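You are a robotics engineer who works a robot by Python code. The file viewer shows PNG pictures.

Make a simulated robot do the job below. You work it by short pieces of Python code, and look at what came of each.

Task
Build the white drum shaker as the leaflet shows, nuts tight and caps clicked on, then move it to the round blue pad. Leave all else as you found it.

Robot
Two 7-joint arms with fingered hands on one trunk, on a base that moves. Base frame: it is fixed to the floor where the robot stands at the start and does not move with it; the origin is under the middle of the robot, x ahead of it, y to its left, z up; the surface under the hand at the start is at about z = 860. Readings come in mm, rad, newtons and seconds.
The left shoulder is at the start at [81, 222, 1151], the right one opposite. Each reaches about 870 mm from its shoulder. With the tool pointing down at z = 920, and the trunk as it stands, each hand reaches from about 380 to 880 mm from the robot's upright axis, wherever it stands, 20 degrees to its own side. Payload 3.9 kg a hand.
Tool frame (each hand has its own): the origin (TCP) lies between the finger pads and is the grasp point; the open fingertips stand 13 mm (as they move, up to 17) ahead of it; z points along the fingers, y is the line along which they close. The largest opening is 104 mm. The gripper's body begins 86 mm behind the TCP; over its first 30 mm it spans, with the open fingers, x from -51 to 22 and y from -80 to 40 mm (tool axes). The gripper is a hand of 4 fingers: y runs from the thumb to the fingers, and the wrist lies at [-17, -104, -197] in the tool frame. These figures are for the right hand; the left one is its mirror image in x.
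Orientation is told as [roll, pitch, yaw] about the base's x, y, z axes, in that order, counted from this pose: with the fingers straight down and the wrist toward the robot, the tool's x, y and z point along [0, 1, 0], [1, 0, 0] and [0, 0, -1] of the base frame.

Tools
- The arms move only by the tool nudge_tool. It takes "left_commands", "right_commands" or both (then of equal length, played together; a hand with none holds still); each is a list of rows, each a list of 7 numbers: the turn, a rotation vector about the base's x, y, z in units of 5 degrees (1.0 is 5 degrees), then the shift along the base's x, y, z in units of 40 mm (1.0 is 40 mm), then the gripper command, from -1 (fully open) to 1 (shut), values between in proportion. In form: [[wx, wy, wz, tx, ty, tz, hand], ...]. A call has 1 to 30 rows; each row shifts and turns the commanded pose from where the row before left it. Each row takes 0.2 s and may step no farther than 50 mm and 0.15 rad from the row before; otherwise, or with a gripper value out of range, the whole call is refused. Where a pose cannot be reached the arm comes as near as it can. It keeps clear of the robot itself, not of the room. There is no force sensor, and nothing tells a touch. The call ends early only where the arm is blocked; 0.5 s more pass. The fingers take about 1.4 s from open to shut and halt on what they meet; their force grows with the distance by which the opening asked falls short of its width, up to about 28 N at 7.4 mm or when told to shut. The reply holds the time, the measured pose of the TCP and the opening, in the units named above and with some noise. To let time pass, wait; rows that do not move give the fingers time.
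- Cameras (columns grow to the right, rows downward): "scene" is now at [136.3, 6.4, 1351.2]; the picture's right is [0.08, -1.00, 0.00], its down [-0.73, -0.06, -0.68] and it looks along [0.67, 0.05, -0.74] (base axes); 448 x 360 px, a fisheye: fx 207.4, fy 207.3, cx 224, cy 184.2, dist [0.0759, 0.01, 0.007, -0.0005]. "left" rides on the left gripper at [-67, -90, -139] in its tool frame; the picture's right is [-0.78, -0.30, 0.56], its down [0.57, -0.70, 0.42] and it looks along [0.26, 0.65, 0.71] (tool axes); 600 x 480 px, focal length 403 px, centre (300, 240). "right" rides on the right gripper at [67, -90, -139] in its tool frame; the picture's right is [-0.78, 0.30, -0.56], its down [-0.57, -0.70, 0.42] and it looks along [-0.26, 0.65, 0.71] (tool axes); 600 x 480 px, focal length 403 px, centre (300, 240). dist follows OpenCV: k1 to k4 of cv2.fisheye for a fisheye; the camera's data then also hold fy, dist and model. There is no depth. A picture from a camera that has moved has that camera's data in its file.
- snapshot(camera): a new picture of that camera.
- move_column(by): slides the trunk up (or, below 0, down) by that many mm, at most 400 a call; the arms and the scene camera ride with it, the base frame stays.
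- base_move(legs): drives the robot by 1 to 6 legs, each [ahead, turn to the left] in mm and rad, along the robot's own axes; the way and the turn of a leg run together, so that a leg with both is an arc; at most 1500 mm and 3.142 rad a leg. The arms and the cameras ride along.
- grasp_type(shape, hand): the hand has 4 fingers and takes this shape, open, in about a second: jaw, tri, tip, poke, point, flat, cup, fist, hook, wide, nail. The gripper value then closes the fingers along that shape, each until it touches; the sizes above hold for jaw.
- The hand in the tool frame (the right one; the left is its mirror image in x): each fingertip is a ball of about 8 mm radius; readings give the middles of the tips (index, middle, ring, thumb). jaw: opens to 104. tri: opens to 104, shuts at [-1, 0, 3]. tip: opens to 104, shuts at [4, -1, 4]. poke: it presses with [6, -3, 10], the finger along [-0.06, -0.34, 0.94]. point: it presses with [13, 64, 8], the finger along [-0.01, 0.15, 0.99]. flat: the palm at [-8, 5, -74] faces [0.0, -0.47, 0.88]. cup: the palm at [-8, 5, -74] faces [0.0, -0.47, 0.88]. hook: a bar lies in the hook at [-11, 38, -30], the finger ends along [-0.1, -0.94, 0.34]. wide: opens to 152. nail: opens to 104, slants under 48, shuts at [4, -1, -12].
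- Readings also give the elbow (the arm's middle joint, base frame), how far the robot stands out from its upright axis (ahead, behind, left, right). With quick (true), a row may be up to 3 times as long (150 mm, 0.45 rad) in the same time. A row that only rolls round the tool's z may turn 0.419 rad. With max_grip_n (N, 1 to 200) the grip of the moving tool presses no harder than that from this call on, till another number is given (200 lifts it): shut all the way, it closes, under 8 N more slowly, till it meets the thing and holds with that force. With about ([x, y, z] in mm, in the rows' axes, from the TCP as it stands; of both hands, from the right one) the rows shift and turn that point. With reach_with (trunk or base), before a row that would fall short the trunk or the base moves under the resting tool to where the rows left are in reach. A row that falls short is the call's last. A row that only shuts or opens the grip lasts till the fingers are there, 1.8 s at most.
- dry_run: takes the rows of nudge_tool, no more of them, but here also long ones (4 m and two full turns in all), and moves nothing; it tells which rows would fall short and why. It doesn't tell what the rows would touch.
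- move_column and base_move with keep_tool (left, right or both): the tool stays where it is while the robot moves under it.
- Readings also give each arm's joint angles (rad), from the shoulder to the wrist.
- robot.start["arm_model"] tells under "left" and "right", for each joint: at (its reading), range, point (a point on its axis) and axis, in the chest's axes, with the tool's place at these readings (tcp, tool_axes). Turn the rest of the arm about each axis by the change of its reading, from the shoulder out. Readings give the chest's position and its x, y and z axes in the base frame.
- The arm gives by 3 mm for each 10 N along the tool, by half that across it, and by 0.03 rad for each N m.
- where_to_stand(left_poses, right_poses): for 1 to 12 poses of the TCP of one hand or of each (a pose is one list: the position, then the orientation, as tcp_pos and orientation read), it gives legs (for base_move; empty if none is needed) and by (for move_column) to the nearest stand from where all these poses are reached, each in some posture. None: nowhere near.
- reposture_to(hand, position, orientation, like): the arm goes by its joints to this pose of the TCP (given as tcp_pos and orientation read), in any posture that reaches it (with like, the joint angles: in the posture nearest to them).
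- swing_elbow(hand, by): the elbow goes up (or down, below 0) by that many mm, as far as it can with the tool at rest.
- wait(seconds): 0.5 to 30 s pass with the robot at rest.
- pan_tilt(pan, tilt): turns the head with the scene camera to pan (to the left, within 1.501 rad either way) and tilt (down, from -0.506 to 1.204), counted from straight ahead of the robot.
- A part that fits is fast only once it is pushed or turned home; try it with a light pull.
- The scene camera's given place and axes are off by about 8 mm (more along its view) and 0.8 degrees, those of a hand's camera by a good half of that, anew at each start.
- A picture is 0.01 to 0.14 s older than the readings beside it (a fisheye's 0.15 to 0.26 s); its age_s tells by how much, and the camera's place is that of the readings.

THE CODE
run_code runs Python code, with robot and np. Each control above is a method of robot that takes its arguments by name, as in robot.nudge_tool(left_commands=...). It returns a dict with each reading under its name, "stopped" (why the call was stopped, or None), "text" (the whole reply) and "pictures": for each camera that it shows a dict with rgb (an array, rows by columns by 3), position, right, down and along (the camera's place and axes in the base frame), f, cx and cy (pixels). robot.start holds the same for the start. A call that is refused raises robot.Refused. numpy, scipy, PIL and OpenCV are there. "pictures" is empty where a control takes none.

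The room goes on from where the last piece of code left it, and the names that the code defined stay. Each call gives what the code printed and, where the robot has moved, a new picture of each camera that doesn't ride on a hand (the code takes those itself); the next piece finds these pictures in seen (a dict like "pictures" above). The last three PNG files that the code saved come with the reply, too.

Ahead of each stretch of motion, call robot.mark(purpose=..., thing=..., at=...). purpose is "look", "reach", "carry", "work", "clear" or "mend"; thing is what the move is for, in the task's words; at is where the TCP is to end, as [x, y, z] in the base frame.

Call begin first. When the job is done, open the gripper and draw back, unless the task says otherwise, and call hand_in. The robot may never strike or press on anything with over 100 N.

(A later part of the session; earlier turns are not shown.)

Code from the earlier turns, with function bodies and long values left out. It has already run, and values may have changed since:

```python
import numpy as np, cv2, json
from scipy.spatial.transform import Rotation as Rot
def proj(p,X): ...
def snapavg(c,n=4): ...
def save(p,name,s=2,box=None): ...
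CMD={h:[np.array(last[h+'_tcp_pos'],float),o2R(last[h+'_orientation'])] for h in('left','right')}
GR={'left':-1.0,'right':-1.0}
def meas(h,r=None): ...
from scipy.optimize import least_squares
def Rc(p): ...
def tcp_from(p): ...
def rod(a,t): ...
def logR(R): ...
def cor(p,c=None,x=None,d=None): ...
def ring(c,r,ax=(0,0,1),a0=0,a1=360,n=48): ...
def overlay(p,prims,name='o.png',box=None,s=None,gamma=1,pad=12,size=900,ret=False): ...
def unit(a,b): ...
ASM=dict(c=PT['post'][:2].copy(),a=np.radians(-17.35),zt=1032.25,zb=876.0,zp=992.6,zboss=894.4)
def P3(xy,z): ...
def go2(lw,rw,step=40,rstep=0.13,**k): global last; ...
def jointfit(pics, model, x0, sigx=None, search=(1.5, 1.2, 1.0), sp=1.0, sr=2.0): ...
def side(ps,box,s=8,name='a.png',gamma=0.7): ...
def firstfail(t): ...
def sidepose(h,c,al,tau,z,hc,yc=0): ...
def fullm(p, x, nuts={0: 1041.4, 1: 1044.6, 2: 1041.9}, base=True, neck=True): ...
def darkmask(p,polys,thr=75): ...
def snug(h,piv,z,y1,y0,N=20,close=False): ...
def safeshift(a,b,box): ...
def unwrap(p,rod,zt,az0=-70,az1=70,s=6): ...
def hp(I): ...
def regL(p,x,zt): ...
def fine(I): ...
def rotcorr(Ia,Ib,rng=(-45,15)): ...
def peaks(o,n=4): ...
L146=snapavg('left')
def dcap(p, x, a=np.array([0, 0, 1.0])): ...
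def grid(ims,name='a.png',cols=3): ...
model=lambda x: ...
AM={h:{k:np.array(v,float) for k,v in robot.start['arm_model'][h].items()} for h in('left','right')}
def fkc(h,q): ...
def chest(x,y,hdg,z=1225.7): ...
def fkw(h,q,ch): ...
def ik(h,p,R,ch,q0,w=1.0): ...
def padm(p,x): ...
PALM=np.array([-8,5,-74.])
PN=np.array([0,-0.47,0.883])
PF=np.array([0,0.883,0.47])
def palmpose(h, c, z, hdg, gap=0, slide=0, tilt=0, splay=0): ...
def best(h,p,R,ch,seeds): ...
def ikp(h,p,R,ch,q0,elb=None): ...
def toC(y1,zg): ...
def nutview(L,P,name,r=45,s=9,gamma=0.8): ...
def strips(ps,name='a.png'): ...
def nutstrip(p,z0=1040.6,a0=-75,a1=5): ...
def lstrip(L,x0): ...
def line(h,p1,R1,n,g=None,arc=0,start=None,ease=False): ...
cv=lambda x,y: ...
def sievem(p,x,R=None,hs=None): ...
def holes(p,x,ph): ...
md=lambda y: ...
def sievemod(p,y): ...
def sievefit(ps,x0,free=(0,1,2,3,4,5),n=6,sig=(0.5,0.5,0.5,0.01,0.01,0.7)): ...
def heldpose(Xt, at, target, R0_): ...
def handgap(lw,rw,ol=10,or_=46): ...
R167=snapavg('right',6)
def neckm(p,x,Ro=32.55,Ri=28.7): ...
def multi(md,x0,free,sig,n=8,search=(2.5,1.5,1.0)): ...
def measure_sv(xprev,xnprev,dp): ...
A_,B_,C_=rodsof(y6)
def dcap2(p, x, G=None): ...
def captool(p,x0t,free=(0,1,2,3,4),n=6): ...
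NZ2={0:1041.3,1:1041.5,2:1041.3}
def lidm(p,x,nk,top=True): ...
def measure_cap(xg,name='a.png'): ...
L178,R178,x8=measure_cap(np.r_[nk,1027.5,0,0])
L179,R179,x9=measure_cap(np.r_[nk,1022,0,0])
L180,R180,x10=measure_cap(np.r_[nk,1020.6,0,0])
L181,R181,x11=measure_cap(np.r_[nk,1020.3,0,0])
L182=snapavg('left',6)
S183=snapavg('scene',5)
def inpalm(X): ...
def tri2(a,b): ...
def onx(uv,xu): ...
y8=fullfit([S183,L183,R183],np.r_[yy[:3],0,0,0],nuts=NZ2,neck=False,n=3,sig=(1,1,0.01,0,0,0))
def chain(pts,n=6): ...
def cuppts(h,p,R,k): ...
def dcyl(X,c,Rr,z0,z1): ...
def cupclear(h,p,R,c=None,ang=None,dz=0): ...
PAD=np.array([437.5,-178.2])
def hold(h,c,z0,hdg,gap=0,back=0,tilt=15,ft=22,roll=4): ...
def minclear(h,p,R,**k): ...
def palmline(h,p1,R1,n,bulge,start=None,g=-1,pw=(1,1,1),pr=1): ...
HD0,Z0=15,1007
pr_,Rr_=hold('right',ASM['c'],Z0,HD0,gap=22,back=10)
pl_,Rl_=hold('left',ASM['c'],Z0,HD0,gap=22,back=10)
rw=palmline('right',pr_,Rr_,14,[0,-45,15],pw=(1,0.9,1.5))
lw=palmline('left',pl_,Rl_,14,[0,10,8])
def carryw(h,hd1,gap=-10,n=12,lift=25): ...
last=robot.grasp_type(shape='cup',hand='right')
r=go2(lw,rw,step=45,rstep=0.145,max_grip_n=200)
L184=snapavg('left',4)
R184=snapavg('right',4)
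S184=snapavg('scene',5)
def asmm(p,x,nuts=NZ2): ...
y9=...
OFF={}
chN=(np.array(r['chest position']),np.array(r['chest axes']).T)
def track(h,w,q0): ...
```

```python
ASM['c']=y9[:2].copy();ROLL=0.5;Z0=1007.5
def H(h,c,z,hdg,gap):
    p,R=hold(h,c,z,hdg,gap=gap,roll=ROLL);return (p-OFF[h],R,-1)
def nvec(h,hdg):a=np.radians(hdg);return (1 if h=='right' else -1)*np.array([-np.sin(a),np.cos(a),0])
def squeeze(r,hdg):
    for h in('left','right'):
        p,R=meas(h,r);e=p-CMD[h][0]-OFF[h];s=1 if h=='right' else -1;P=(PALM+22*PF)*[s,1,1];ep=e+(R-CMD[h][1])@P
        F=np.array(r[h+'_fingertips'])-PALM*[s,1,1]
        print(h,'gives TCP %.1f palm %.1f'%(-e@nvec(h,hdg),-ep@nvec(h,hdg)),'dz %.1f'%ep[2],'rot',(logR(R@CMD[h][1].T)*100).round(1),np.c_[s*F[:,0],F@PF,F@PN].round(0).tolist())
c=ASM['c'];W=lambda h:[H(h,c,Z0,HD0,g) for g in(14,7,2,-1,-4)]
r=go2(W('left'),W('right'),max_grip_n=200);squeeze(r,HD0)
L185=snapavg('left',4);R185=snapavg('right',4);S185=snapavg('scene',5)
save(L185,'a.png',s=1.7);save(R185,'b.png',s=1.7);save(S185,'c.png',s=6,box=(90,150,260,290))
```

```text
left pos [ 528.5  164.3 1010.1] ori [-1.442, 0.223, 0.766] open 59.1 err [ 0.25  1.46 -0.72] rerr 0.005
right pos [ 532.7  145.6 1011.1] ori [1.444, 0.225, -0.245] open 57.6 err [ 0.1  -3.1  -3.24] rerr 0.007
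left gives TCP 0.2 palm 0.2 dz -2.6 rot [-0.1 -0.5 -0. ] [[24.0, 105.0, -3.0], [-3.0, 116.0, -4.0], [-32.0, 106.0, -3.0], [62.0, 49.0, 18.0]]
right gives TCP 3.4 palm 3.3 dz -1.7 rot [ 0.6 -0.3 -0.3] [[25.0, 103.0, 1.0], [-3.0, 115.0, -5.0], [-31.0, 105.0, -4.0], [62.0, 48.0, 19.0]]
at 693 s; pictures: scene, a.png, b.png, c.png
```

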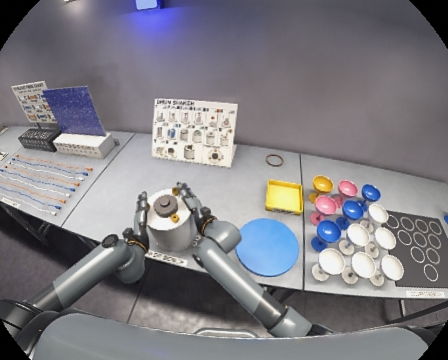

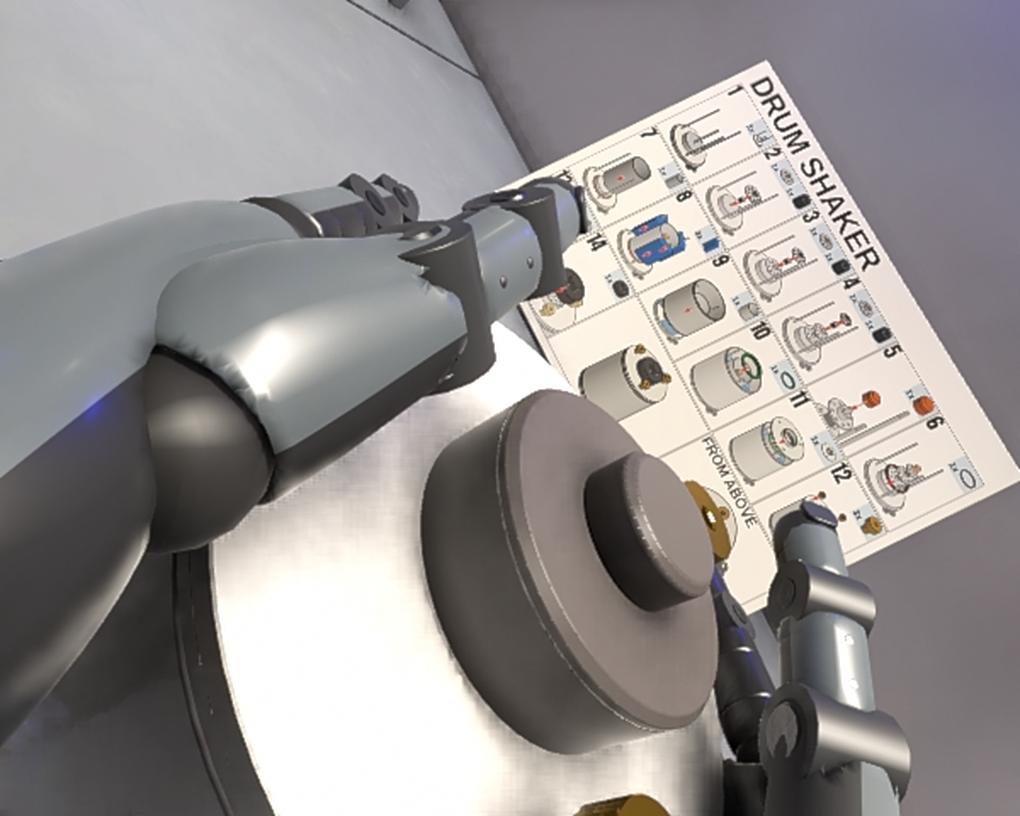

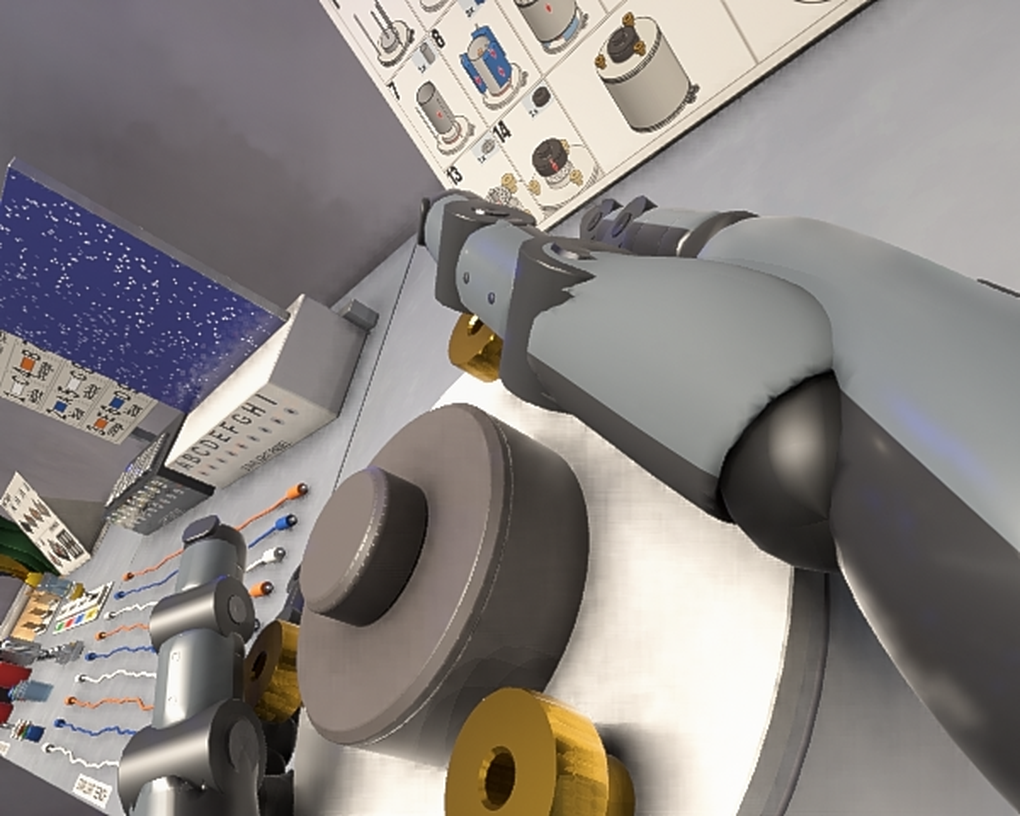

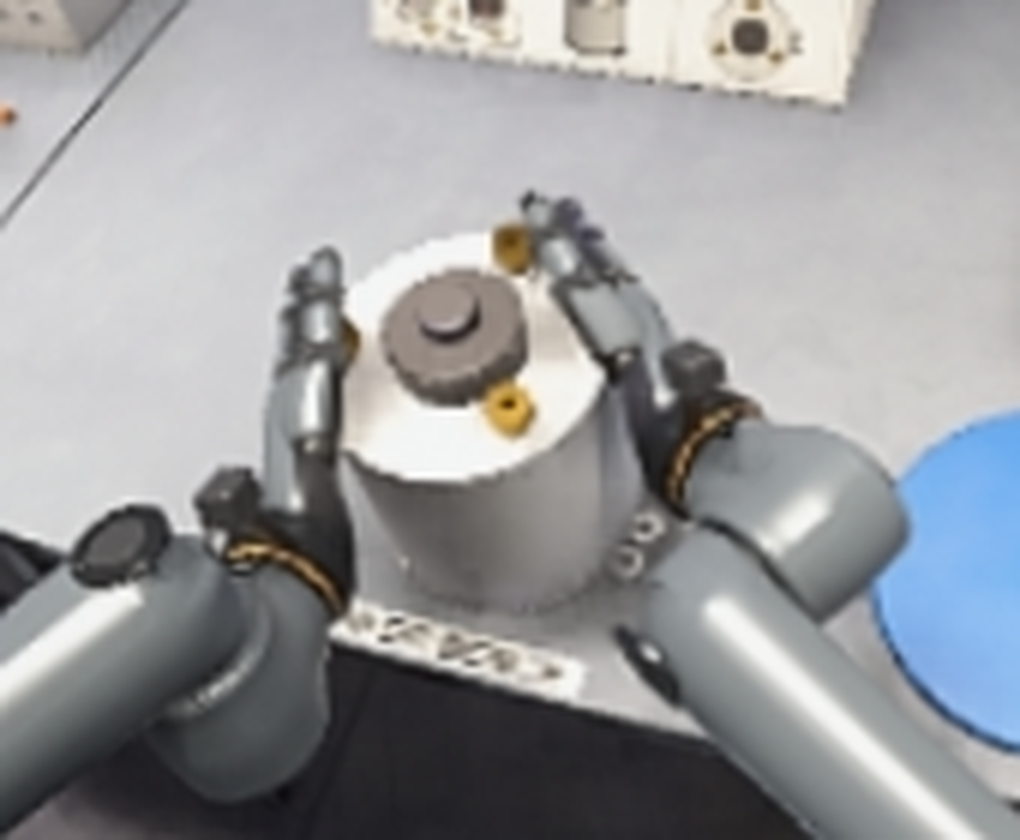

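```python
GAP=-13
W=lambda h:[H(h,c,Z0,HD0,g) for g in(-7,-10,GAP)]
r=go2(W('left'),W('right'),max_grip_n=200);squeeze(r,HD0)
L186=snapavg('left',4);R186=snapavg('right',4);S186=snapavg('scene',5)
side([L185,L186],(100,180,470,480),s=2,name='a.png',gamma=0.9);side([R185,R186],(130,160,500,480),s=2,name='b.png',gamma=0.9)
```

```text
left pos [ 526.   162.  1010.4] ori [-1.435, 0.216, 0.772] open 59.3 err [-4.58  7.85 -0.42] rerr 0.011
right pos [ 530.3  147.7 1011.4] ori [1.442, 0.226, -0.242] open 57.6 err [ 0.03 -9.69 -2.94] rerr 0.004
left gives TCP 7.7 palm 7.6 dz -1.7 rot [ 0.9 -0.6  0.4] [[24.0, 105.0, -3.0], [-2.0, 115.0, -5.0], [-32.0, 106.0, -3.0], [62.0, 49.0, 18.0]]
right gives TCP 9.7 palm 9.7 dz -1.3 rot [ 0.4 -0.1  0.1] [[25.0, 103.0, 1.0], [-3.0, 115.0, -5.0], [-31.0, 105.0, -4.0], [63.0, 50.0, 18.0]]
at 696 s; pictures: scene, a.png, b.png
```

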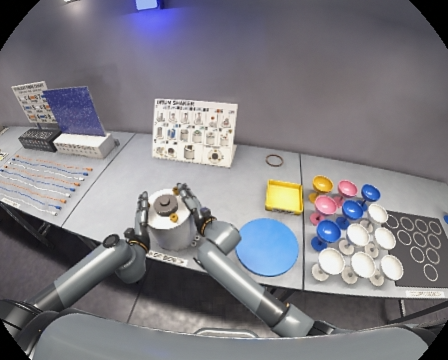

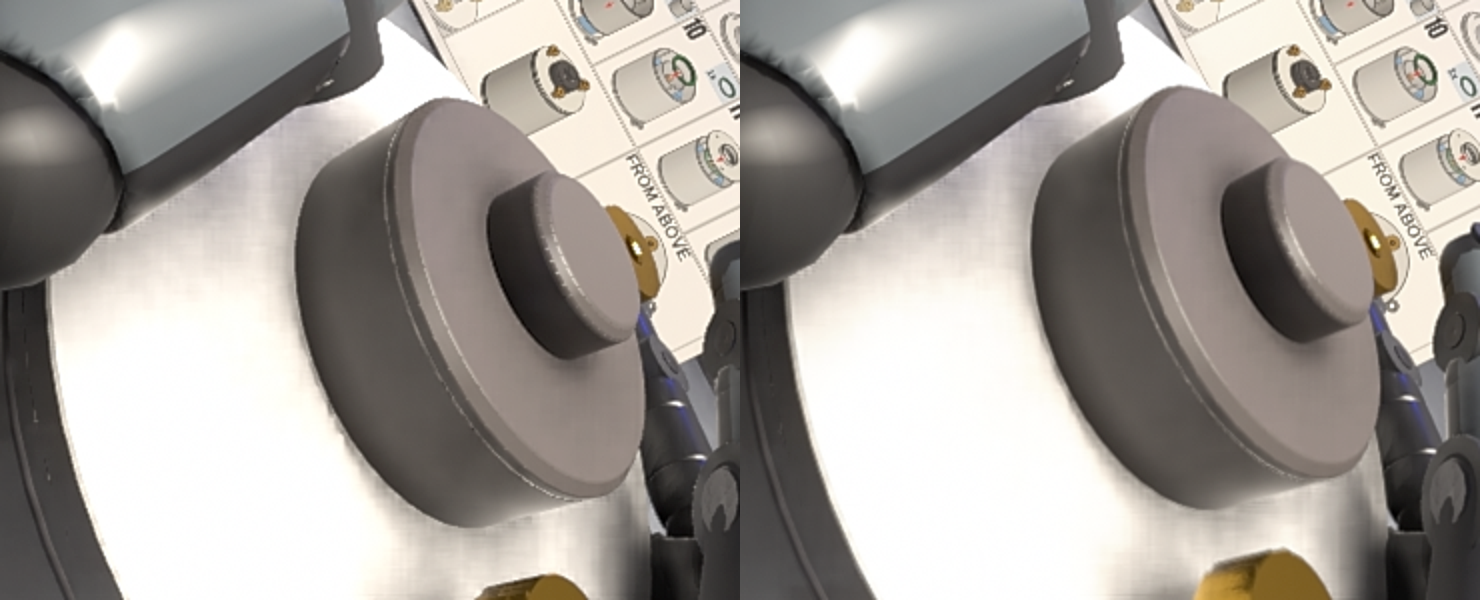

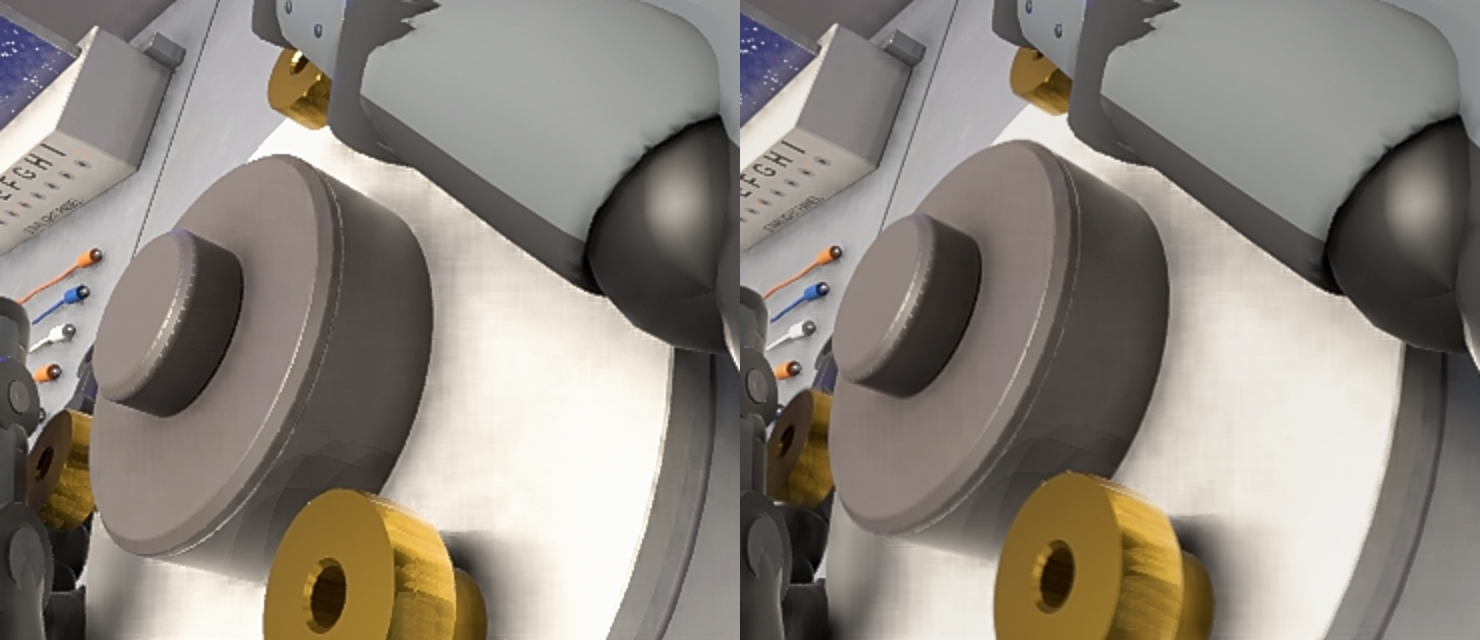

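```python
def asmm(p,x,nuts=NZ2):
    a=unit(x[3],x[4]);o=np.array([x[0],x[1],862.5+x[5]]);M=fullm(p,x,nuts=nuts,neck=False,base=p['cam']=='scene')
    if p['cam']!='scene':
        off=rod([0,0,1],x[2]-y8[2])@np.array([-0.2,-1.3,0]);M=[(p,*ring(o+a*(1020-862.5),80.6,a,n=150))]+M[3:]+dcap2(p,np.r_[o+a*(1020-862.5)+off,x[3],x[4]])
    return M
def heldfit(L,R,S,x0,name='a.png',n=8,sig=(2,2,0.02,0.008,0.008,1.0)):
    L['dp']=L184['dp'].copy();R['dp']=R184['dp'].copy();S['dp']=S183['dp'].copy()
    md=lambda x:asmm(L,x)+asmm(R,x)+asmm(S,x)
    x=multi(md,x0,range(6),sig,n=n,search=(7,4,2,1.2))
    x=jointfit([L,R,S],asmm,x,search=(2.5,1.5,1.0));a=unit(x[3],x[4]);top=np.array([x[0],x[1],862.5+x[5]])+a*145
    print('foot',x[:2],'dz %.1f'%x[5],'tilt deg',np.degrees(x[3:5]),'ang',np.degrees(x[2]),'at grip',top)
    for h,p in(('left',L),('right',R)):
        t,Q=tcp_from(p);t=t+Rc(p)@p['dp'][:3];s=1 if h=='right' else -1;v=Q.T@(top-t)-PALM*[s,1,1];print(h,'axis point in palm',np.array([s*v[0],v@PF,v@PN]).round(1))
    grid([overlay(L,asmm(L,x),ret=True,box=(60,150,520,480),s=1),overlay(R,asmm(R,x),ret=True,box=(80,150,540,480),s=1),overlay(S,asmm(S,x),ret=True,size=600,pad=22)],name,cols=3);return x
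z5=heldfit(L185,R185,S185,np.r_[y9,0,0,0],n=3);z6=heldfit(L186,R186,S186,z5+[1,0,0,0,0,0])
```

```text
[(19218, [521.224, 152.511, -0.502, -0.017, 0.003, -0.316]), (19025, [520.93, 152.852, -0.482, -0.005, 0.006, -0.47]), (18465, [518.817, 152.375, -0.49, -0.004, 0.004, -0.49])]
  joint n 774 inl 562 [[0.7, 0.2, -0.2, 0.3, 1.4, 0.1], [-0.2, 0.3, 0.6, -0.7, 0.3, 0.3], [0.1, 0.3, 0.0, -1.1, 0.2, -0.2]]
foot [519.75 151.54] dz 0.1 tilt deg [-0.53  0.31] ang -28.49026458154391 at grip [ 518.4   152.33 1007.62]
left axis point in palm [ 2.3 20.7 75.9]
right axis point in palm [ 0.8 18.5 76.6]
[(21305, [519.527, 152.11, -0.499, 0.004, 0.003, 0.459]), (21305, [519.585, 152.022, -0.499, 0.004, 0.003, 0.433]), (21298, [519.511, 152.126, -0.498, 0.004, 0.003, 0.457])]
  joint n 870 inl 576 [[-0.1, 0.0, 0.1, 0.1, 1.6, 0.7], [-0.3, -0.2, 0.0, -1.4, 0.2, 0.9], [0.1, 0.3, -0.0, -0.5, 0.2, -0.7]]
foot [520.34 152.8 ] dz 0.5 tilt deg [-0.01 -0.03] ang -28.414941868834266 at grip [ 520.33  152.72 1008.01]
left axis point in palm [ 2.5 22.8 74.1]
right axis point in palm [ 2.4 22.3 76.1]
at 696 s; pictures: a.png
```

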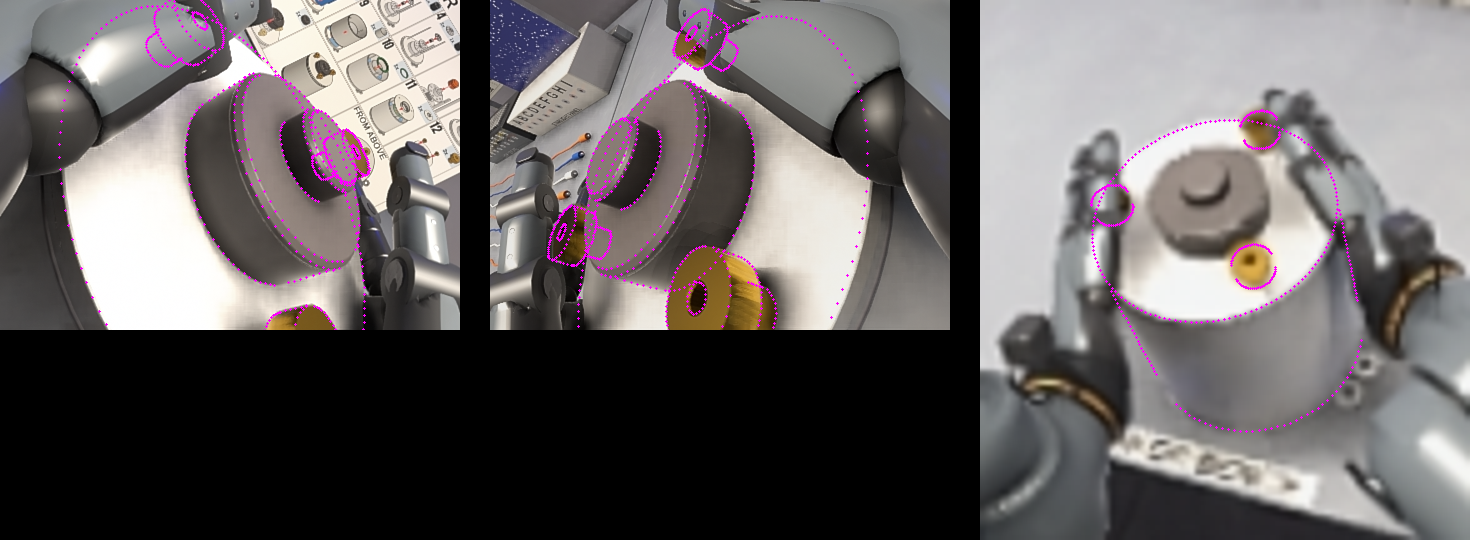

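```python
GAP=-14.5
robot.mark(purpose='carry',thing='white drum shaker',at=hold('right',PAD,Z0+7.5,-12)[0].tolist())
W=lambda h:[H(h,c,Z0+dz,HD0,GAP) for dz in(1,3,6,10,14)]
r=go2(W('left'),W('right'),max_grip_n=200);squeeze(r,HD0)
L187=snapavg('left',3);R187=snapavg('right',3);S187=snapavg('scene',3)
side([L186,L187],(100,180,470,480),s=2,name='b.png',gamma=0.9);side([R186,R187],(130,160,500,480),s=2,name='c.png',gamma=0.9)
z7=heldfit(L187,R187,S187,z6+[0,0,0,0,0,12],n=5)
```

```text
left pos [ 528.2  160.9 1023.3] ori [-1.436, 0.217, 0.765] open 59.3 err [-2.77  8.2  -1.52] rerr 0.010
right pos [ 531.4  149.8 1023.8] ori [1.44, 0.226, -0.24] open 57.6 err [ 1.52 -9.04 -4.54] rerr 0.004
left gives TCP 7.5 palm 7.6 dz -2.8 rot [ 0.8 -0.6 -0.3] [[24.0, 105.0, -3.0], [-2.0, 115.0, -5.0], [-30.0, 106.0, -6.0], [62.0, 49.0, 18.0]]
right gives TCP 9.5 palm 9.5 dz -2.8 rot [ 0.2 -0.1  0.3] [[25.0, 103.0, 1.0], [-3.0, 115.0, -5.0], [-31.0, 105.0, -4.0], [63.0, 50.0, 18.0]]
[(12986, [518.489, 150.019, -0.483, 0.007, 0.009, 11.352]), (12819, [515.923, 151.32, -0.489, 0.023, 0.001, 12.133]), (12814, [514.83, 151.055, -0.468, 0.033, -0.003, 12.377])]
  joint n 455 inl 287 [[0.4, 0.8, -1.0, -0.8, 0.3, 0.5], [0.3, 0.5, 0.7, -0.4, 0.5, -0.4], [-0.5, -0.9, 0.3, 2.5, -1.1, 0.6]]
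foot [518.96 149.23] dz 11.2 tilt deg [-0.03  0.49] ang -27.721893879498136 at grip [ 518.87  150.47 1018.74]
left axis point in palm [-0.8 21.1 75.6]
right axis point in palm [ 1.6 19.3 72.9]
at 697 s; pictures: scene, b.png, c.png, a.png
```

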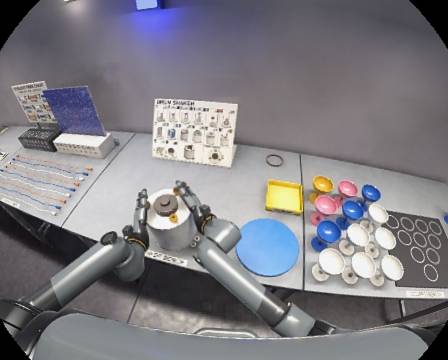

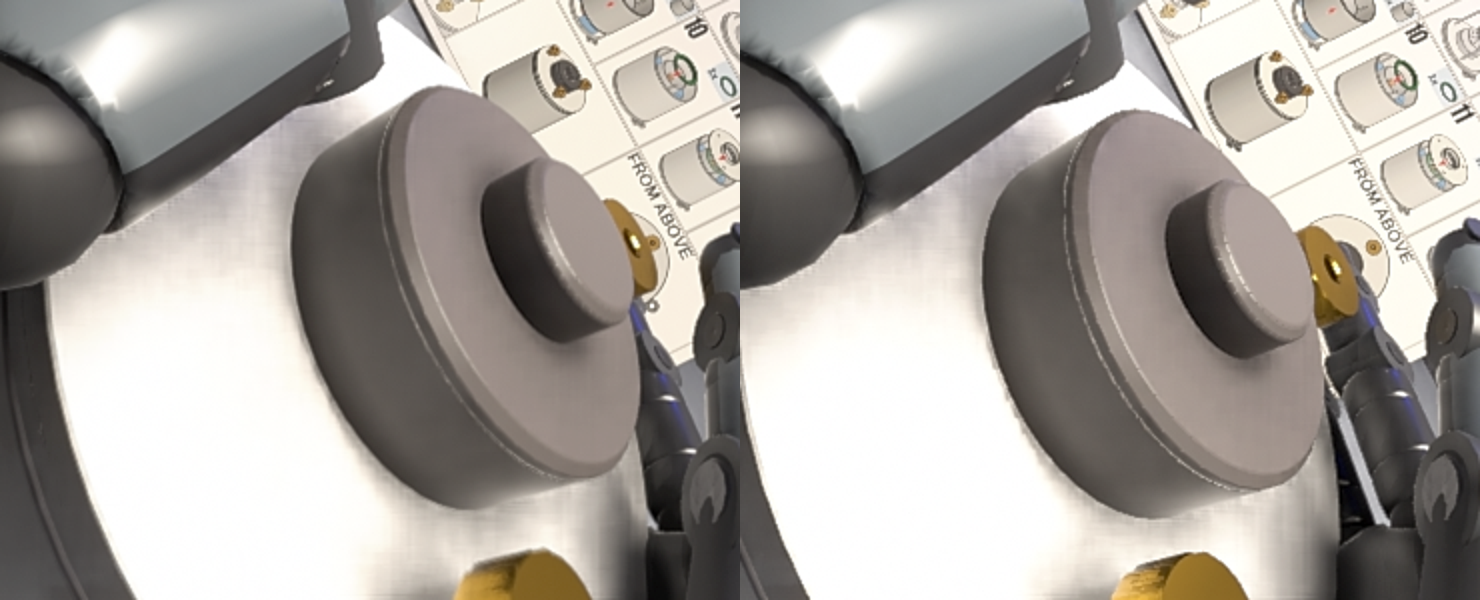

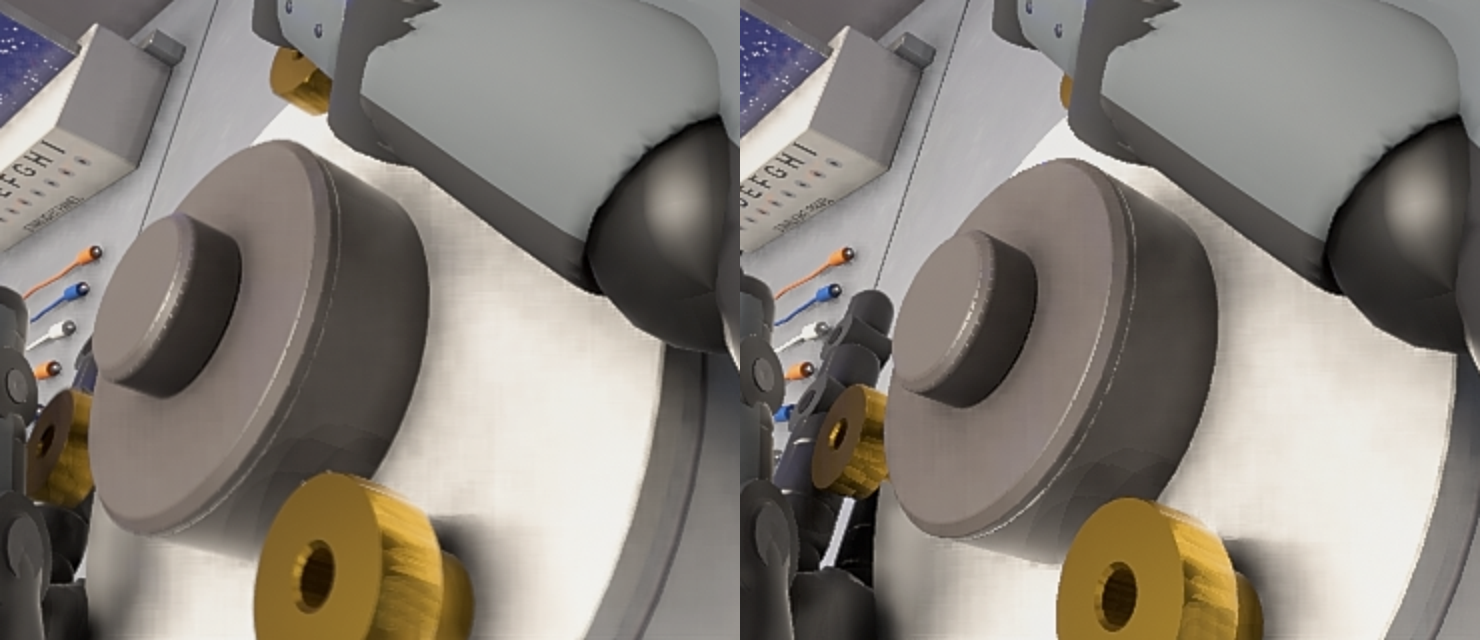

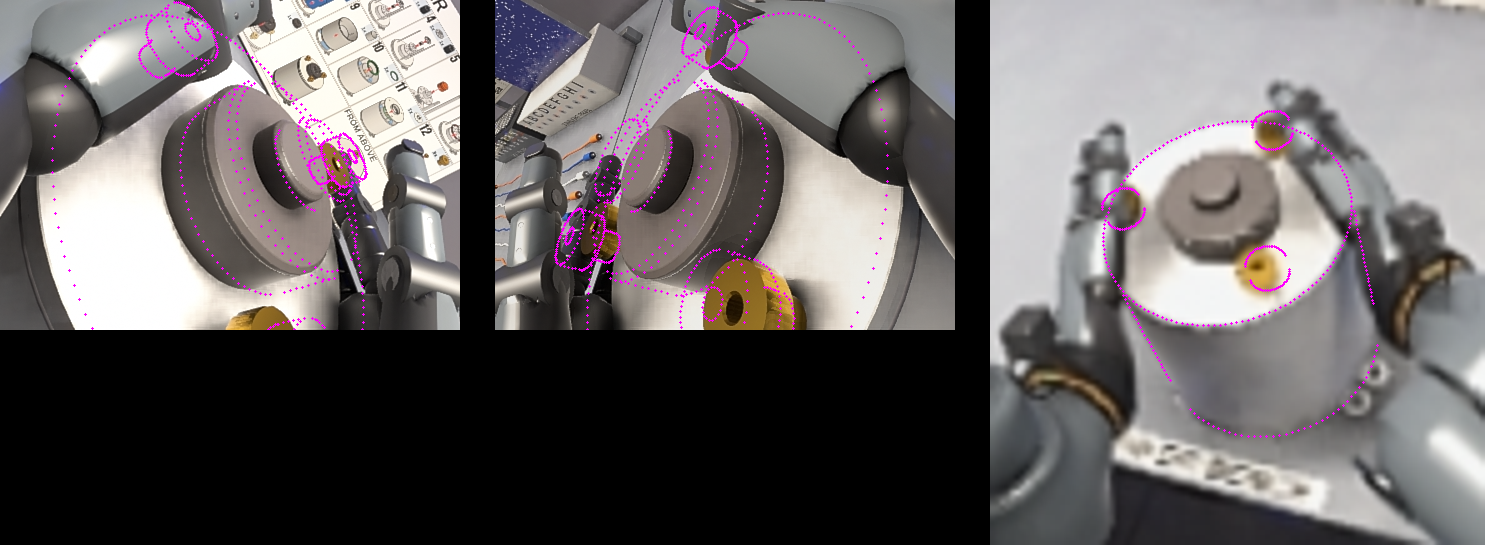

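```python
z7=heldfit(L187,R187,S187,z6+[1,0,0,0,0,2],n=14,sig=(2.5,2,0.02,0.01,0.01,1.5))
side([S186,S187],(120,175,220,265),s=8,name='b.png',gamma=0.9)
```

```text
[(21025, [522.916, 153.53, -0.541, 0.003, 0.002, -0.012]), (20997, [522.894, 153.47, -0.541, 0.003, 0.002, -0.02]), (20956, [522.859, 153.616, -0.539, 0.003, 0.001, -0.006])]
  joint n 883 inl 629 [[-0.3, 0.7, 0.3, 0.1, 1.6, -0.4], [-0.6, 0.1, -0.1, -1.3, -0.8, 1.8], [-0.0, -0.3, 0.1, 0.7, 0.3, -0.1]]
foot [522.77 153.57] dz 0.5 tilt deg [-0.05  0.05] ang -31.38339499615349 at grip [ 522.65  153.69 1008.03]
left axis point in palm [-9.3 26.9 73.8]
right axis point in palm [-8.7 27.  75.1]
at 697 s; pictures: a.png, b.png
```

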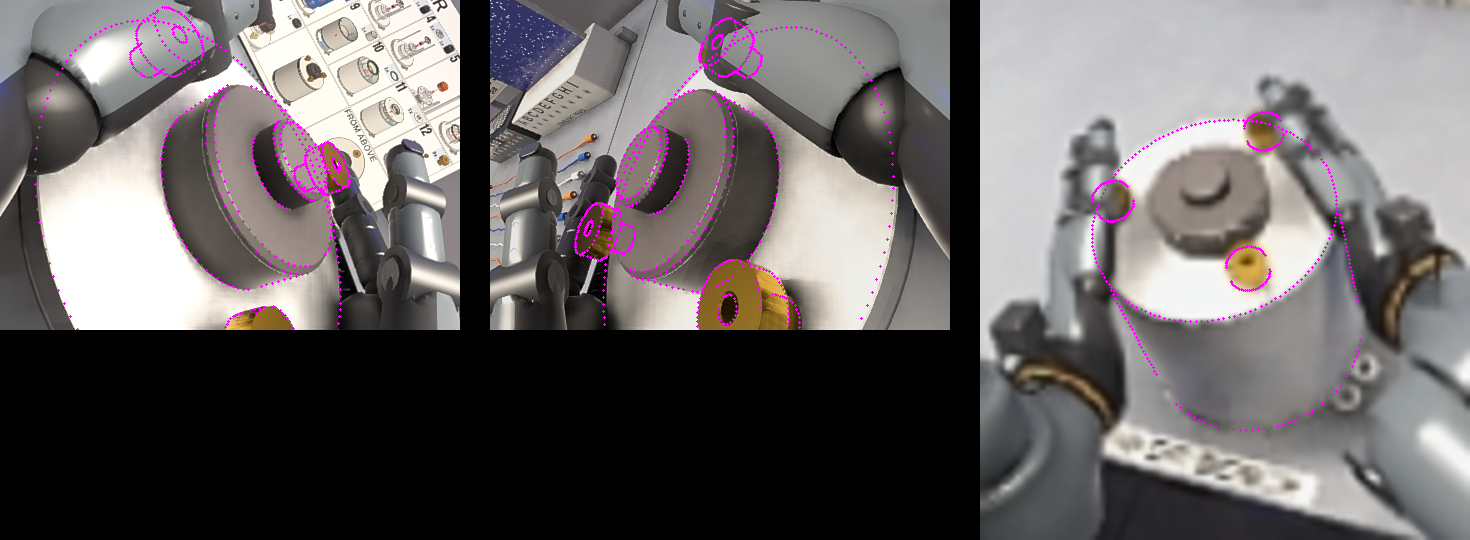

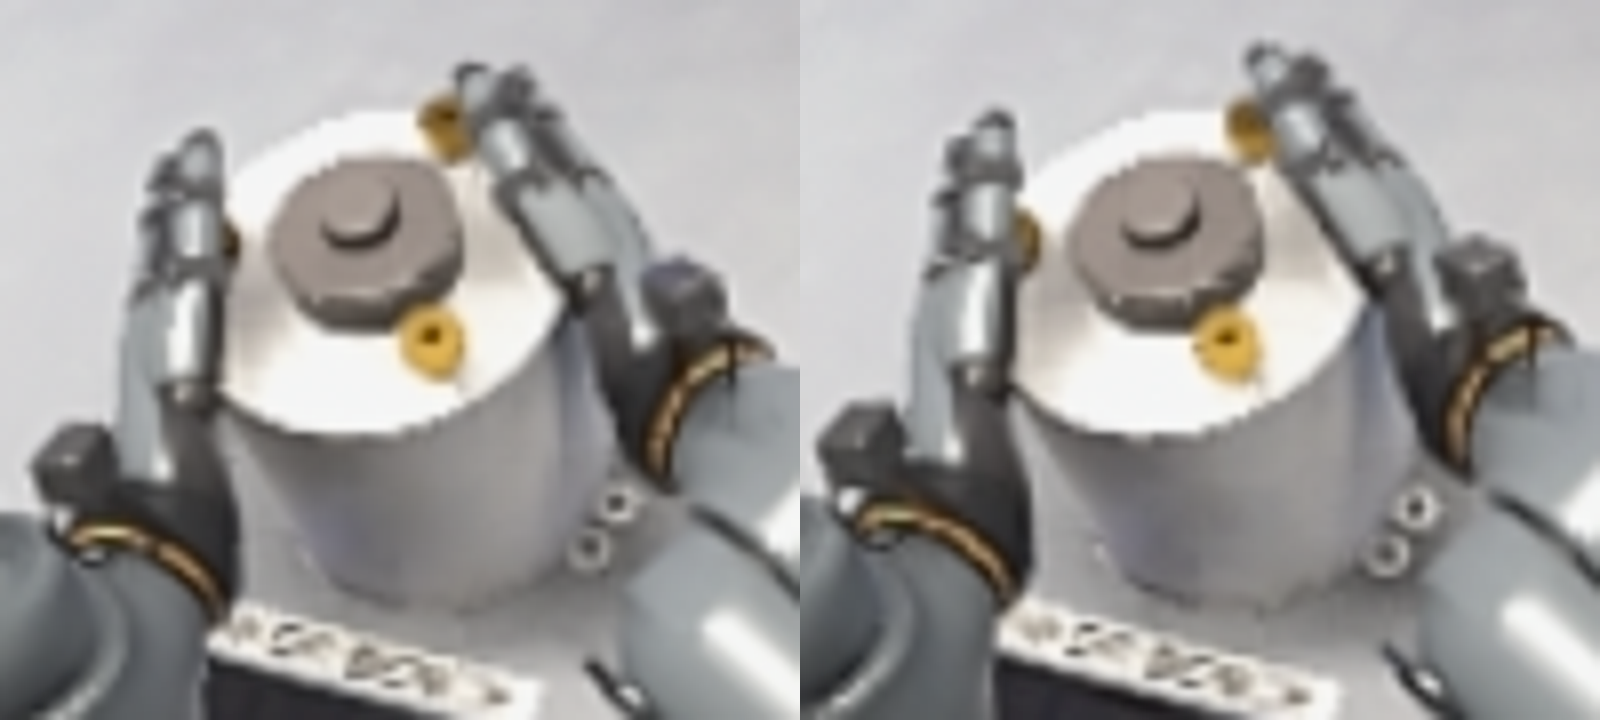

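```python
def flow(pa,pb,pts,r=14):
    A=cv2.cvtColor(pa['rgb'],cv2.COLOR_RGB2GRAY).astype(np.float32);B=cv2.cvtColor(pb['rgb'],cv2.COLOR_RGB2GRAY).astype(np.float32);o=[]
    for u,v in pts:
        u=int(u);v=int(v);T=A[v-r:v+r,u-r:u+r];M=np.array([[1,0,u-r],[0,1,v-r]],np.float32)
        try:_,M=cv2.findTransformECC(T,B,M,cv2.MOTION_TRANSLATION,(3,100,1e-5),None,3);o.append((M[0,2]-u+r,M[1,2]-v+r))
        except Exception:o.append((np.nan,np.nan))
    return np.array(o)
pts=[(352,310),(378,298),(488,462),(338,265),(140,405),(355,238),(240,95)]
names='nutBfoot nutBhead nutC lidfar base leaflet leaflet2'.split();print(names)
for n,L in(('178',L178),('179',L179),('180',L180),('181',L181)):print(n,flow(L182,L,pts).round(2).tolist())
q=cor(L181)
for X in(P3(B_,1025),P3(C_,1040),P3(ASM['c']+80*np.array([np.cos(1.3),np.sin(1.3)]),868)):
    print(proj(q,X[None]).round(),[(proj(q,(X+d)[None])-proj(q,X[None]))[0].round(2).tolist() for d in np.eye(3)])
save(L146,'a.png',s=8,box=(270,60,390,200));save(R167,'b.png',s=8,box=(90,10,190,130))
```

```text
['nutBfoot', 'nutBhead', 'nutC', 'lidfar', 'base', 'leaflet', 'leaflet2']
178 [[0.10999999940395355, 0.3499999940395355], [0.07999999821186066, 0.44999998807907104], [0.3700000047683716, 0.800000011920929], [0.14000000059604645, 0.3400000035762787], [-0.03999999910593033, -0.10999999940395355], [0.20000000298023224, 0.07999999821186066], [0.12999999523162842, -0.05000000074505806]]
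179 [[-0.5400000214576721, -0.25], [-0.5400000214576721, -0.3499999940395355], [-0.4300000071525574, -0.2800000011920929], [-0.3199999928474426, -0.14000000059604645], [0.019999999552965164, -0.7099999785423279], [-0.07999999821186066, 0.019999999552965164], [-0.05999999865889549, 0.17000000178813934]]
180 [[-1.5199999809265137, -1.6399999856948853], [-1.659999966621399, -1.840000033378601], [-1.7200000286102295, -2.4700000286102295], [-1.2799999713897705, -1.149999976158142], [0.05999999865889549, -2.299999952316284], [-0.47999998927116394, -0.28999999165534973], [-0.4300000071525574, 0.05999999865889549]]
181 [[0.9200000166893005, 0.8299999833106995], [1.0700000524520874, 0.9100000262260437], [0.8999999761581421, 0.9300000071525574], [0.7300000190734863, 0.8600000143051147], [0.2199999988079071, 3.049999952316284], [0.46000000834465027, 0.25], [0.5799999833106995, 0.28999999165534973]]
[[355. 314.]] [[-0.18, -1.49], [-1.13, -1.01], [1.61, -0.82]]
[[496. 472.]] [[-0.71, -2.08], [-0.81, -0.65], [1.88, -0.51]]
[[156. 371.]] [[0.42, -1.25], [-1.16, -0.64], [0.88, -0.52]]
at 697 s; pictures: a.png, b.png
```

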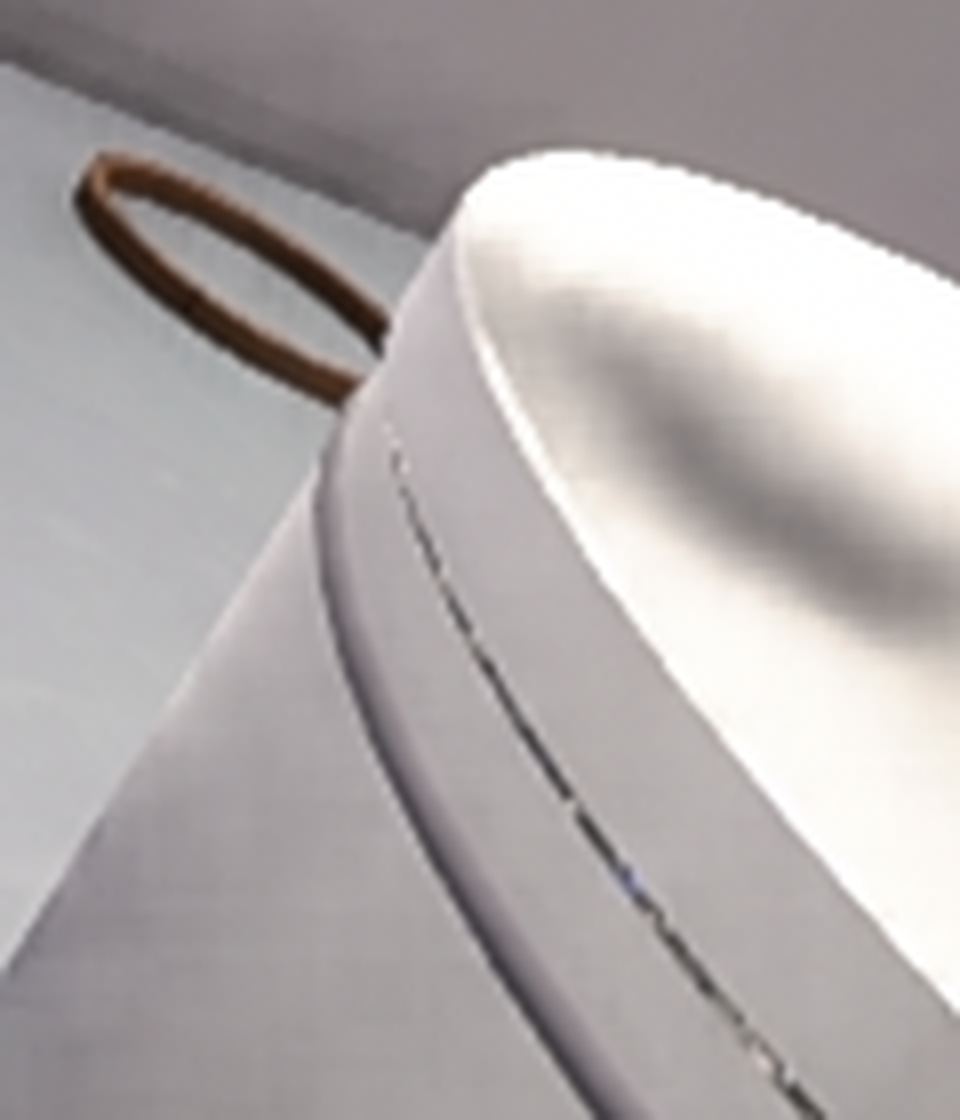

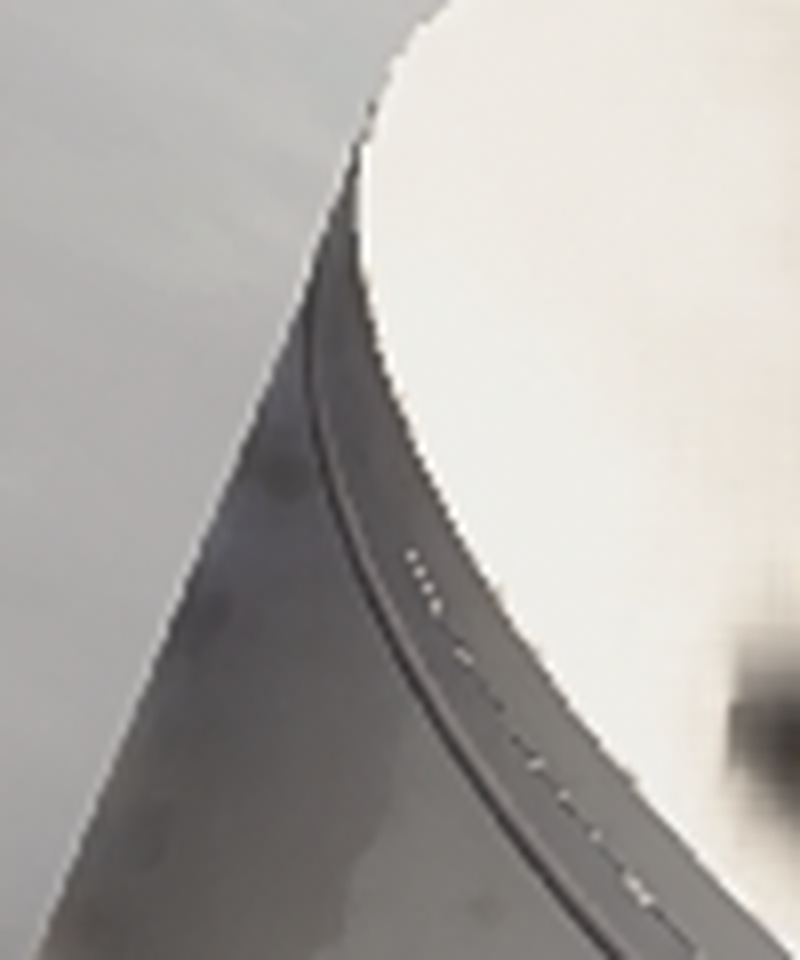

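```python
ASM['c']=z7[:2].copy();ASM['a']=z7[2];c=ASM['c']
def whold(h,c,z,hdg,hc,tau): return sidepose(h,c,hdg+(90 if h=='left' else -90),tau,z,hc)
def tp(u,f,n,r_): return np.r_[PALM+[u,0,0]+f*PF+n*PN,r_]
WIDE=dict(thumb=chain([tp(21,-43,-1,16),(5,-40,-75,16),(2,-38,-45,13.5),(0,-52,-20,10.5),(0,-66,-1,8)]),
 index=chain([tp(21,22,-13,10),(14,58,-45,10),(13,66,-20,9),(13,66,0,8)]),middle=chain([tp(-1,24,-12,10),(-11,60,-45,10),(-11,67,-19,9),(-11,66,1,8)]),ring=chain([tp(-23,18,-10,10),(-34,56,-47,10),(-35,65,-22,9),(-36,66,-3,8)]),
 palm=np.array([tp(u,f,-15,18) for u in(-25,0,15) for f in(-60,-30,0)]),wrist=chain([tp(-5,-90,-25,38),tp(-9,-154,-57,72)]))
GB=[(311.7,-345.7),(419.5,-378),(526.8,-410.3),(633,-442),(283,-437),(390,-470),(497,-502)]
def gobclear(h,p,R,M=None):
    s=1 if h=='right' else -1;o={}
    for k,A in (M or WIDE).items():
        X=p+(A[:,:3]*[s,1,1])@R.T;o[k]=round(min((dcyl(X,np.array(g),48,862,962)-A[:,3]).min() for g in GB))
    return o
def wcarry(h,hd0,hd1,tau,z,hc=56,n=12,lift=28):
    w=[(*whold(h,c,z,hd0,110,tau),-1),(*whold(h,c,z,hd0,hc,tau),-1),(*whold(h,c,z+lift,hd0,hc,tau),-1)]
    for i in range(1,n+1):
        s=i/n;w.append((*whold(h,c+(PAD-c)*s,z+lift,hd0+(hd1-hd0)*s,hc,tau),-1))
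    return w+[(*whold(h,PAD,z+7,hd1,hc,tau),-1),(*whold(h,PAD,z+30,hd1,hc+35,tau),-1)]
for hd0,hd1,tau,z in((15,-12,18,992),(10,-25,18,992),(5,-35,15,992),(15,0,25,992)):
    print(hd0,hd1,tau,z,gobclear('right',*whold('right',PAD,z+7,hd1,56,tau)))
    for h in('left','right'):
        w=wcarry(h,hd0,hd1,tau,z);w=line(h,*w[0][:2],4)+w[1:];Q_=track(h,w,r[h+'_joint angles']);P=fkw(h,Q_[-2],chN)[2];rng=AM[h]['range']
        print('  ',h,'q6',Q_[3::2,5].round(2),'start',Q_[4].round(2),'end',Q_[-2].round(2),'margin %.2f'%np.minimum(Q_-rng[:,0],rng[:,1]-Q_).min(),'wrist',P[5].round(),'elbow',P[3].round())
```

```text
15 -12 18 992 {'thumb': 57, 'index': 68, 'middle': 46, 'ring': 24, 'palm': 15, 'wrist': 10}
   left q6 [-0.36 -0.11 -0.02  0.06  0.14  0.19  0.23  0.25  0.17] start [-0.45  1.06 -0.08  2.04  2.37 -0.16 -0.12] end [ 0.64  0.92 -1.19  1.98  2.74  0.22 -0.38] margin 0.06 wrist [ 387.   86. 1044.] elbow [ 301.  393. 1189.]
   right q6 [0.38 0.21 0.15 0.14 0.15 0.19 0.25 0.32 0.43] start [ 0.85  0.53 -1.47  1.4   0.36  0.26  1.97] end [-0.13  1.25 -0.71  1.96  0.35  0.35  1.81] margin 0.49 wrist [ 284. -399. 1044.] elbow [  -9. -479. 1217.]
10 -25 18 992 {'thumb': 56, 'index': 67, 'middle': 44, 'ring': 24, 'palm': 19, 'wrist': 14}
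   left q6 [-0.48 -0.25 -0.2  -0.15 -0.09 -0.04 -0.01 -0.02 -0.14] start [-0.39  1.05 -0.08  1.97  2.38 -0.29 -0.13] end [ 0.72  0.89 -1.21  1.87  2.33 -0.06  0.04] margin 0.30 wrist [ 448.   91. 1044.] elbow [ 318.  379. 1197.]
   right q6 [ 0.23  0.07 -0.01 -0.04 -0.04 -0.01  0.03  0.09  0.18] start [ 0.72  0.54 -1.34  1.5   0.36  0.12  1.88] end [-0.44  0.94 -0.43  2.07  0.12  0.12  1.82] margin 0.38 wrist [ 238. -359. 1044.] elbow [ -84. -421. 1160.]
5 -35 15 992 {'thumb': 57, 'index': 64, 'middle': 41, 'ring': 24, 'palm': 13, 'wrist': 17}
   left q6 [-0.65 -0.44 -0.43 -0.41 -0.4  -0.41 -0.44 -0.5  -0.59] start [-0.33  0.98 -0.05  1.87  2.4  -0.48 -0.17] end [ 0.5   0.67 -0.85  1.69  2.06 -0.53  0.09] margin 0.32 wrist [ 495.   87. 1034.] elbow [ 282.  349. 1131.]
   right q6 [ 0.15 -0.01 -0.08 -0.11 -0.1  -0.08 -0.04  0.    0.09] start [ 0.56  0.49 -1.2   1.54  0.3   0.05  1.82] end [-0.58  0.65 -0.36  2.12 -0.01  0.04  1.77] margin 0.32 wrist [ 209. -323. 1034.] elbow [-126. -349. 1124.]
15 0 25 992 {'thumb': 64, 'index': 83, 'middle': 62, 'ring': 40, 'palm': 27, 'wrist': 33}
   left q6 [-0.19  0.05  0.17  0.27  0.36  0.49  0.6   0.71  0.66] start [-0.39  1.3  -0.2   2.1   2.47  0.02 -0.11] end [ 0.83  0.92 -1.41  2.14  2.79  0.69 -0.33] margin 0.00 wrist [ 333.   63. 1067.] elbow [ 332.  378. 1218.]
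   right q6 [0.25 0.08 0.08 0.11 0.17 0.25 0.35 0.46 0.57] start [ 0.92  0.57 -1.51  1.48  0.42  0.12  1.9 ] end [ 0.41  1.44 -1.24  1.9   0.44  0.48  1.8 ] margin 0.55 wrist [ 333. -419. 1067.] elbow [  68. -501. 1280.]
at 697 s; pictures: none, as the robot has not moved
```

```python
HD0,HD1,TAU,ZW=10,-30,18,993
def HW(h,c,z,hdg,hc,g):
    p,R=whold(h,c,z,hdg,hc,TAU);return (p-OFF[h],R,g)
c0=y9[:2];Wm={}
for h in('left','right'):
    w=[H(h,c0,Z0+13,15,-4),H(h,c0+[2,0],Z0+13,15,8),H(h,c0+[2,0],Z0+12,15,28)]
    p1,R1,_=HW(h,c,ZW+8,HD0,108,-1);w+=line(h,p1,R1,5,-1,start=w[-1][:2]);Wm[h]=w;print(h,[minclear(h,*a[:2]) for a in w])
print(gobclear('right',*whold('right',PAD,ZW+7,HD1,56,TAU)))
print(go2(Wm['left']+[HW('left',*a,-1) for a in[(c,ZW,HD0,50),(c,ZW+28,HD0,50)]+[(c+(PAD-c)*s,ZW+28,HD0+(HD1-HD0)*s,50) for s in np.linspace(.1,1,10)]+[(PAD,ZW+5,HD1,50),(PAD,ZW+40,HD1,100)]],
          Wm['right']+[HW('right',*a,-1) for a in[(c,ZW,HD0,50),(c,ZW+28,HD0,50)]+[(c+(PAD-c)*s,ZW+28,HD0+(HD1-HD0)*s,50) for s in np.linspace(.1,1,10)]+[(PAD,ZW+5,HD1,50),(PAD,ZW+40,HD1,100)]],dry=True,step=150,rstep=0.4)[:400])
```

```text
left [np.float64(-7.2), np.float64(4.5), np.float64(23.6), np.float64(28.4), np.float64(34.6), np.float64(40.7), np.float64(45.7), np.float64(49.3)]
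right [np.float64(-7.4), np.float64(5.3), np.float64(25.1), np.float64(39.5), np.float64(46.9), np.float64(52.8), np.float64(56.0), np.float64(58.7)]
{'thumb': 59, 'index': 68, 'middle': 44, 'ring': 25, 'palm': 20, 'wrist': 19}
every row is in reach
left fingertips at the last pose, as now bent (base frame): [[585.0, -123.0, 1057.0], [596.0, -124.0, 1029.0], [596.0, -109.0, 1004.0], [531.0, -98.0, 1094.0]]
right fingertips at the last pose, as now bent (base frame): [[462.0, -330.0, 1057.0], [469.0, -343.0, 1030.0], [455.0, -349.0, 1005.0], [414.0, -300.0, 1095.0]]
at 697 s; pictures: scene
```

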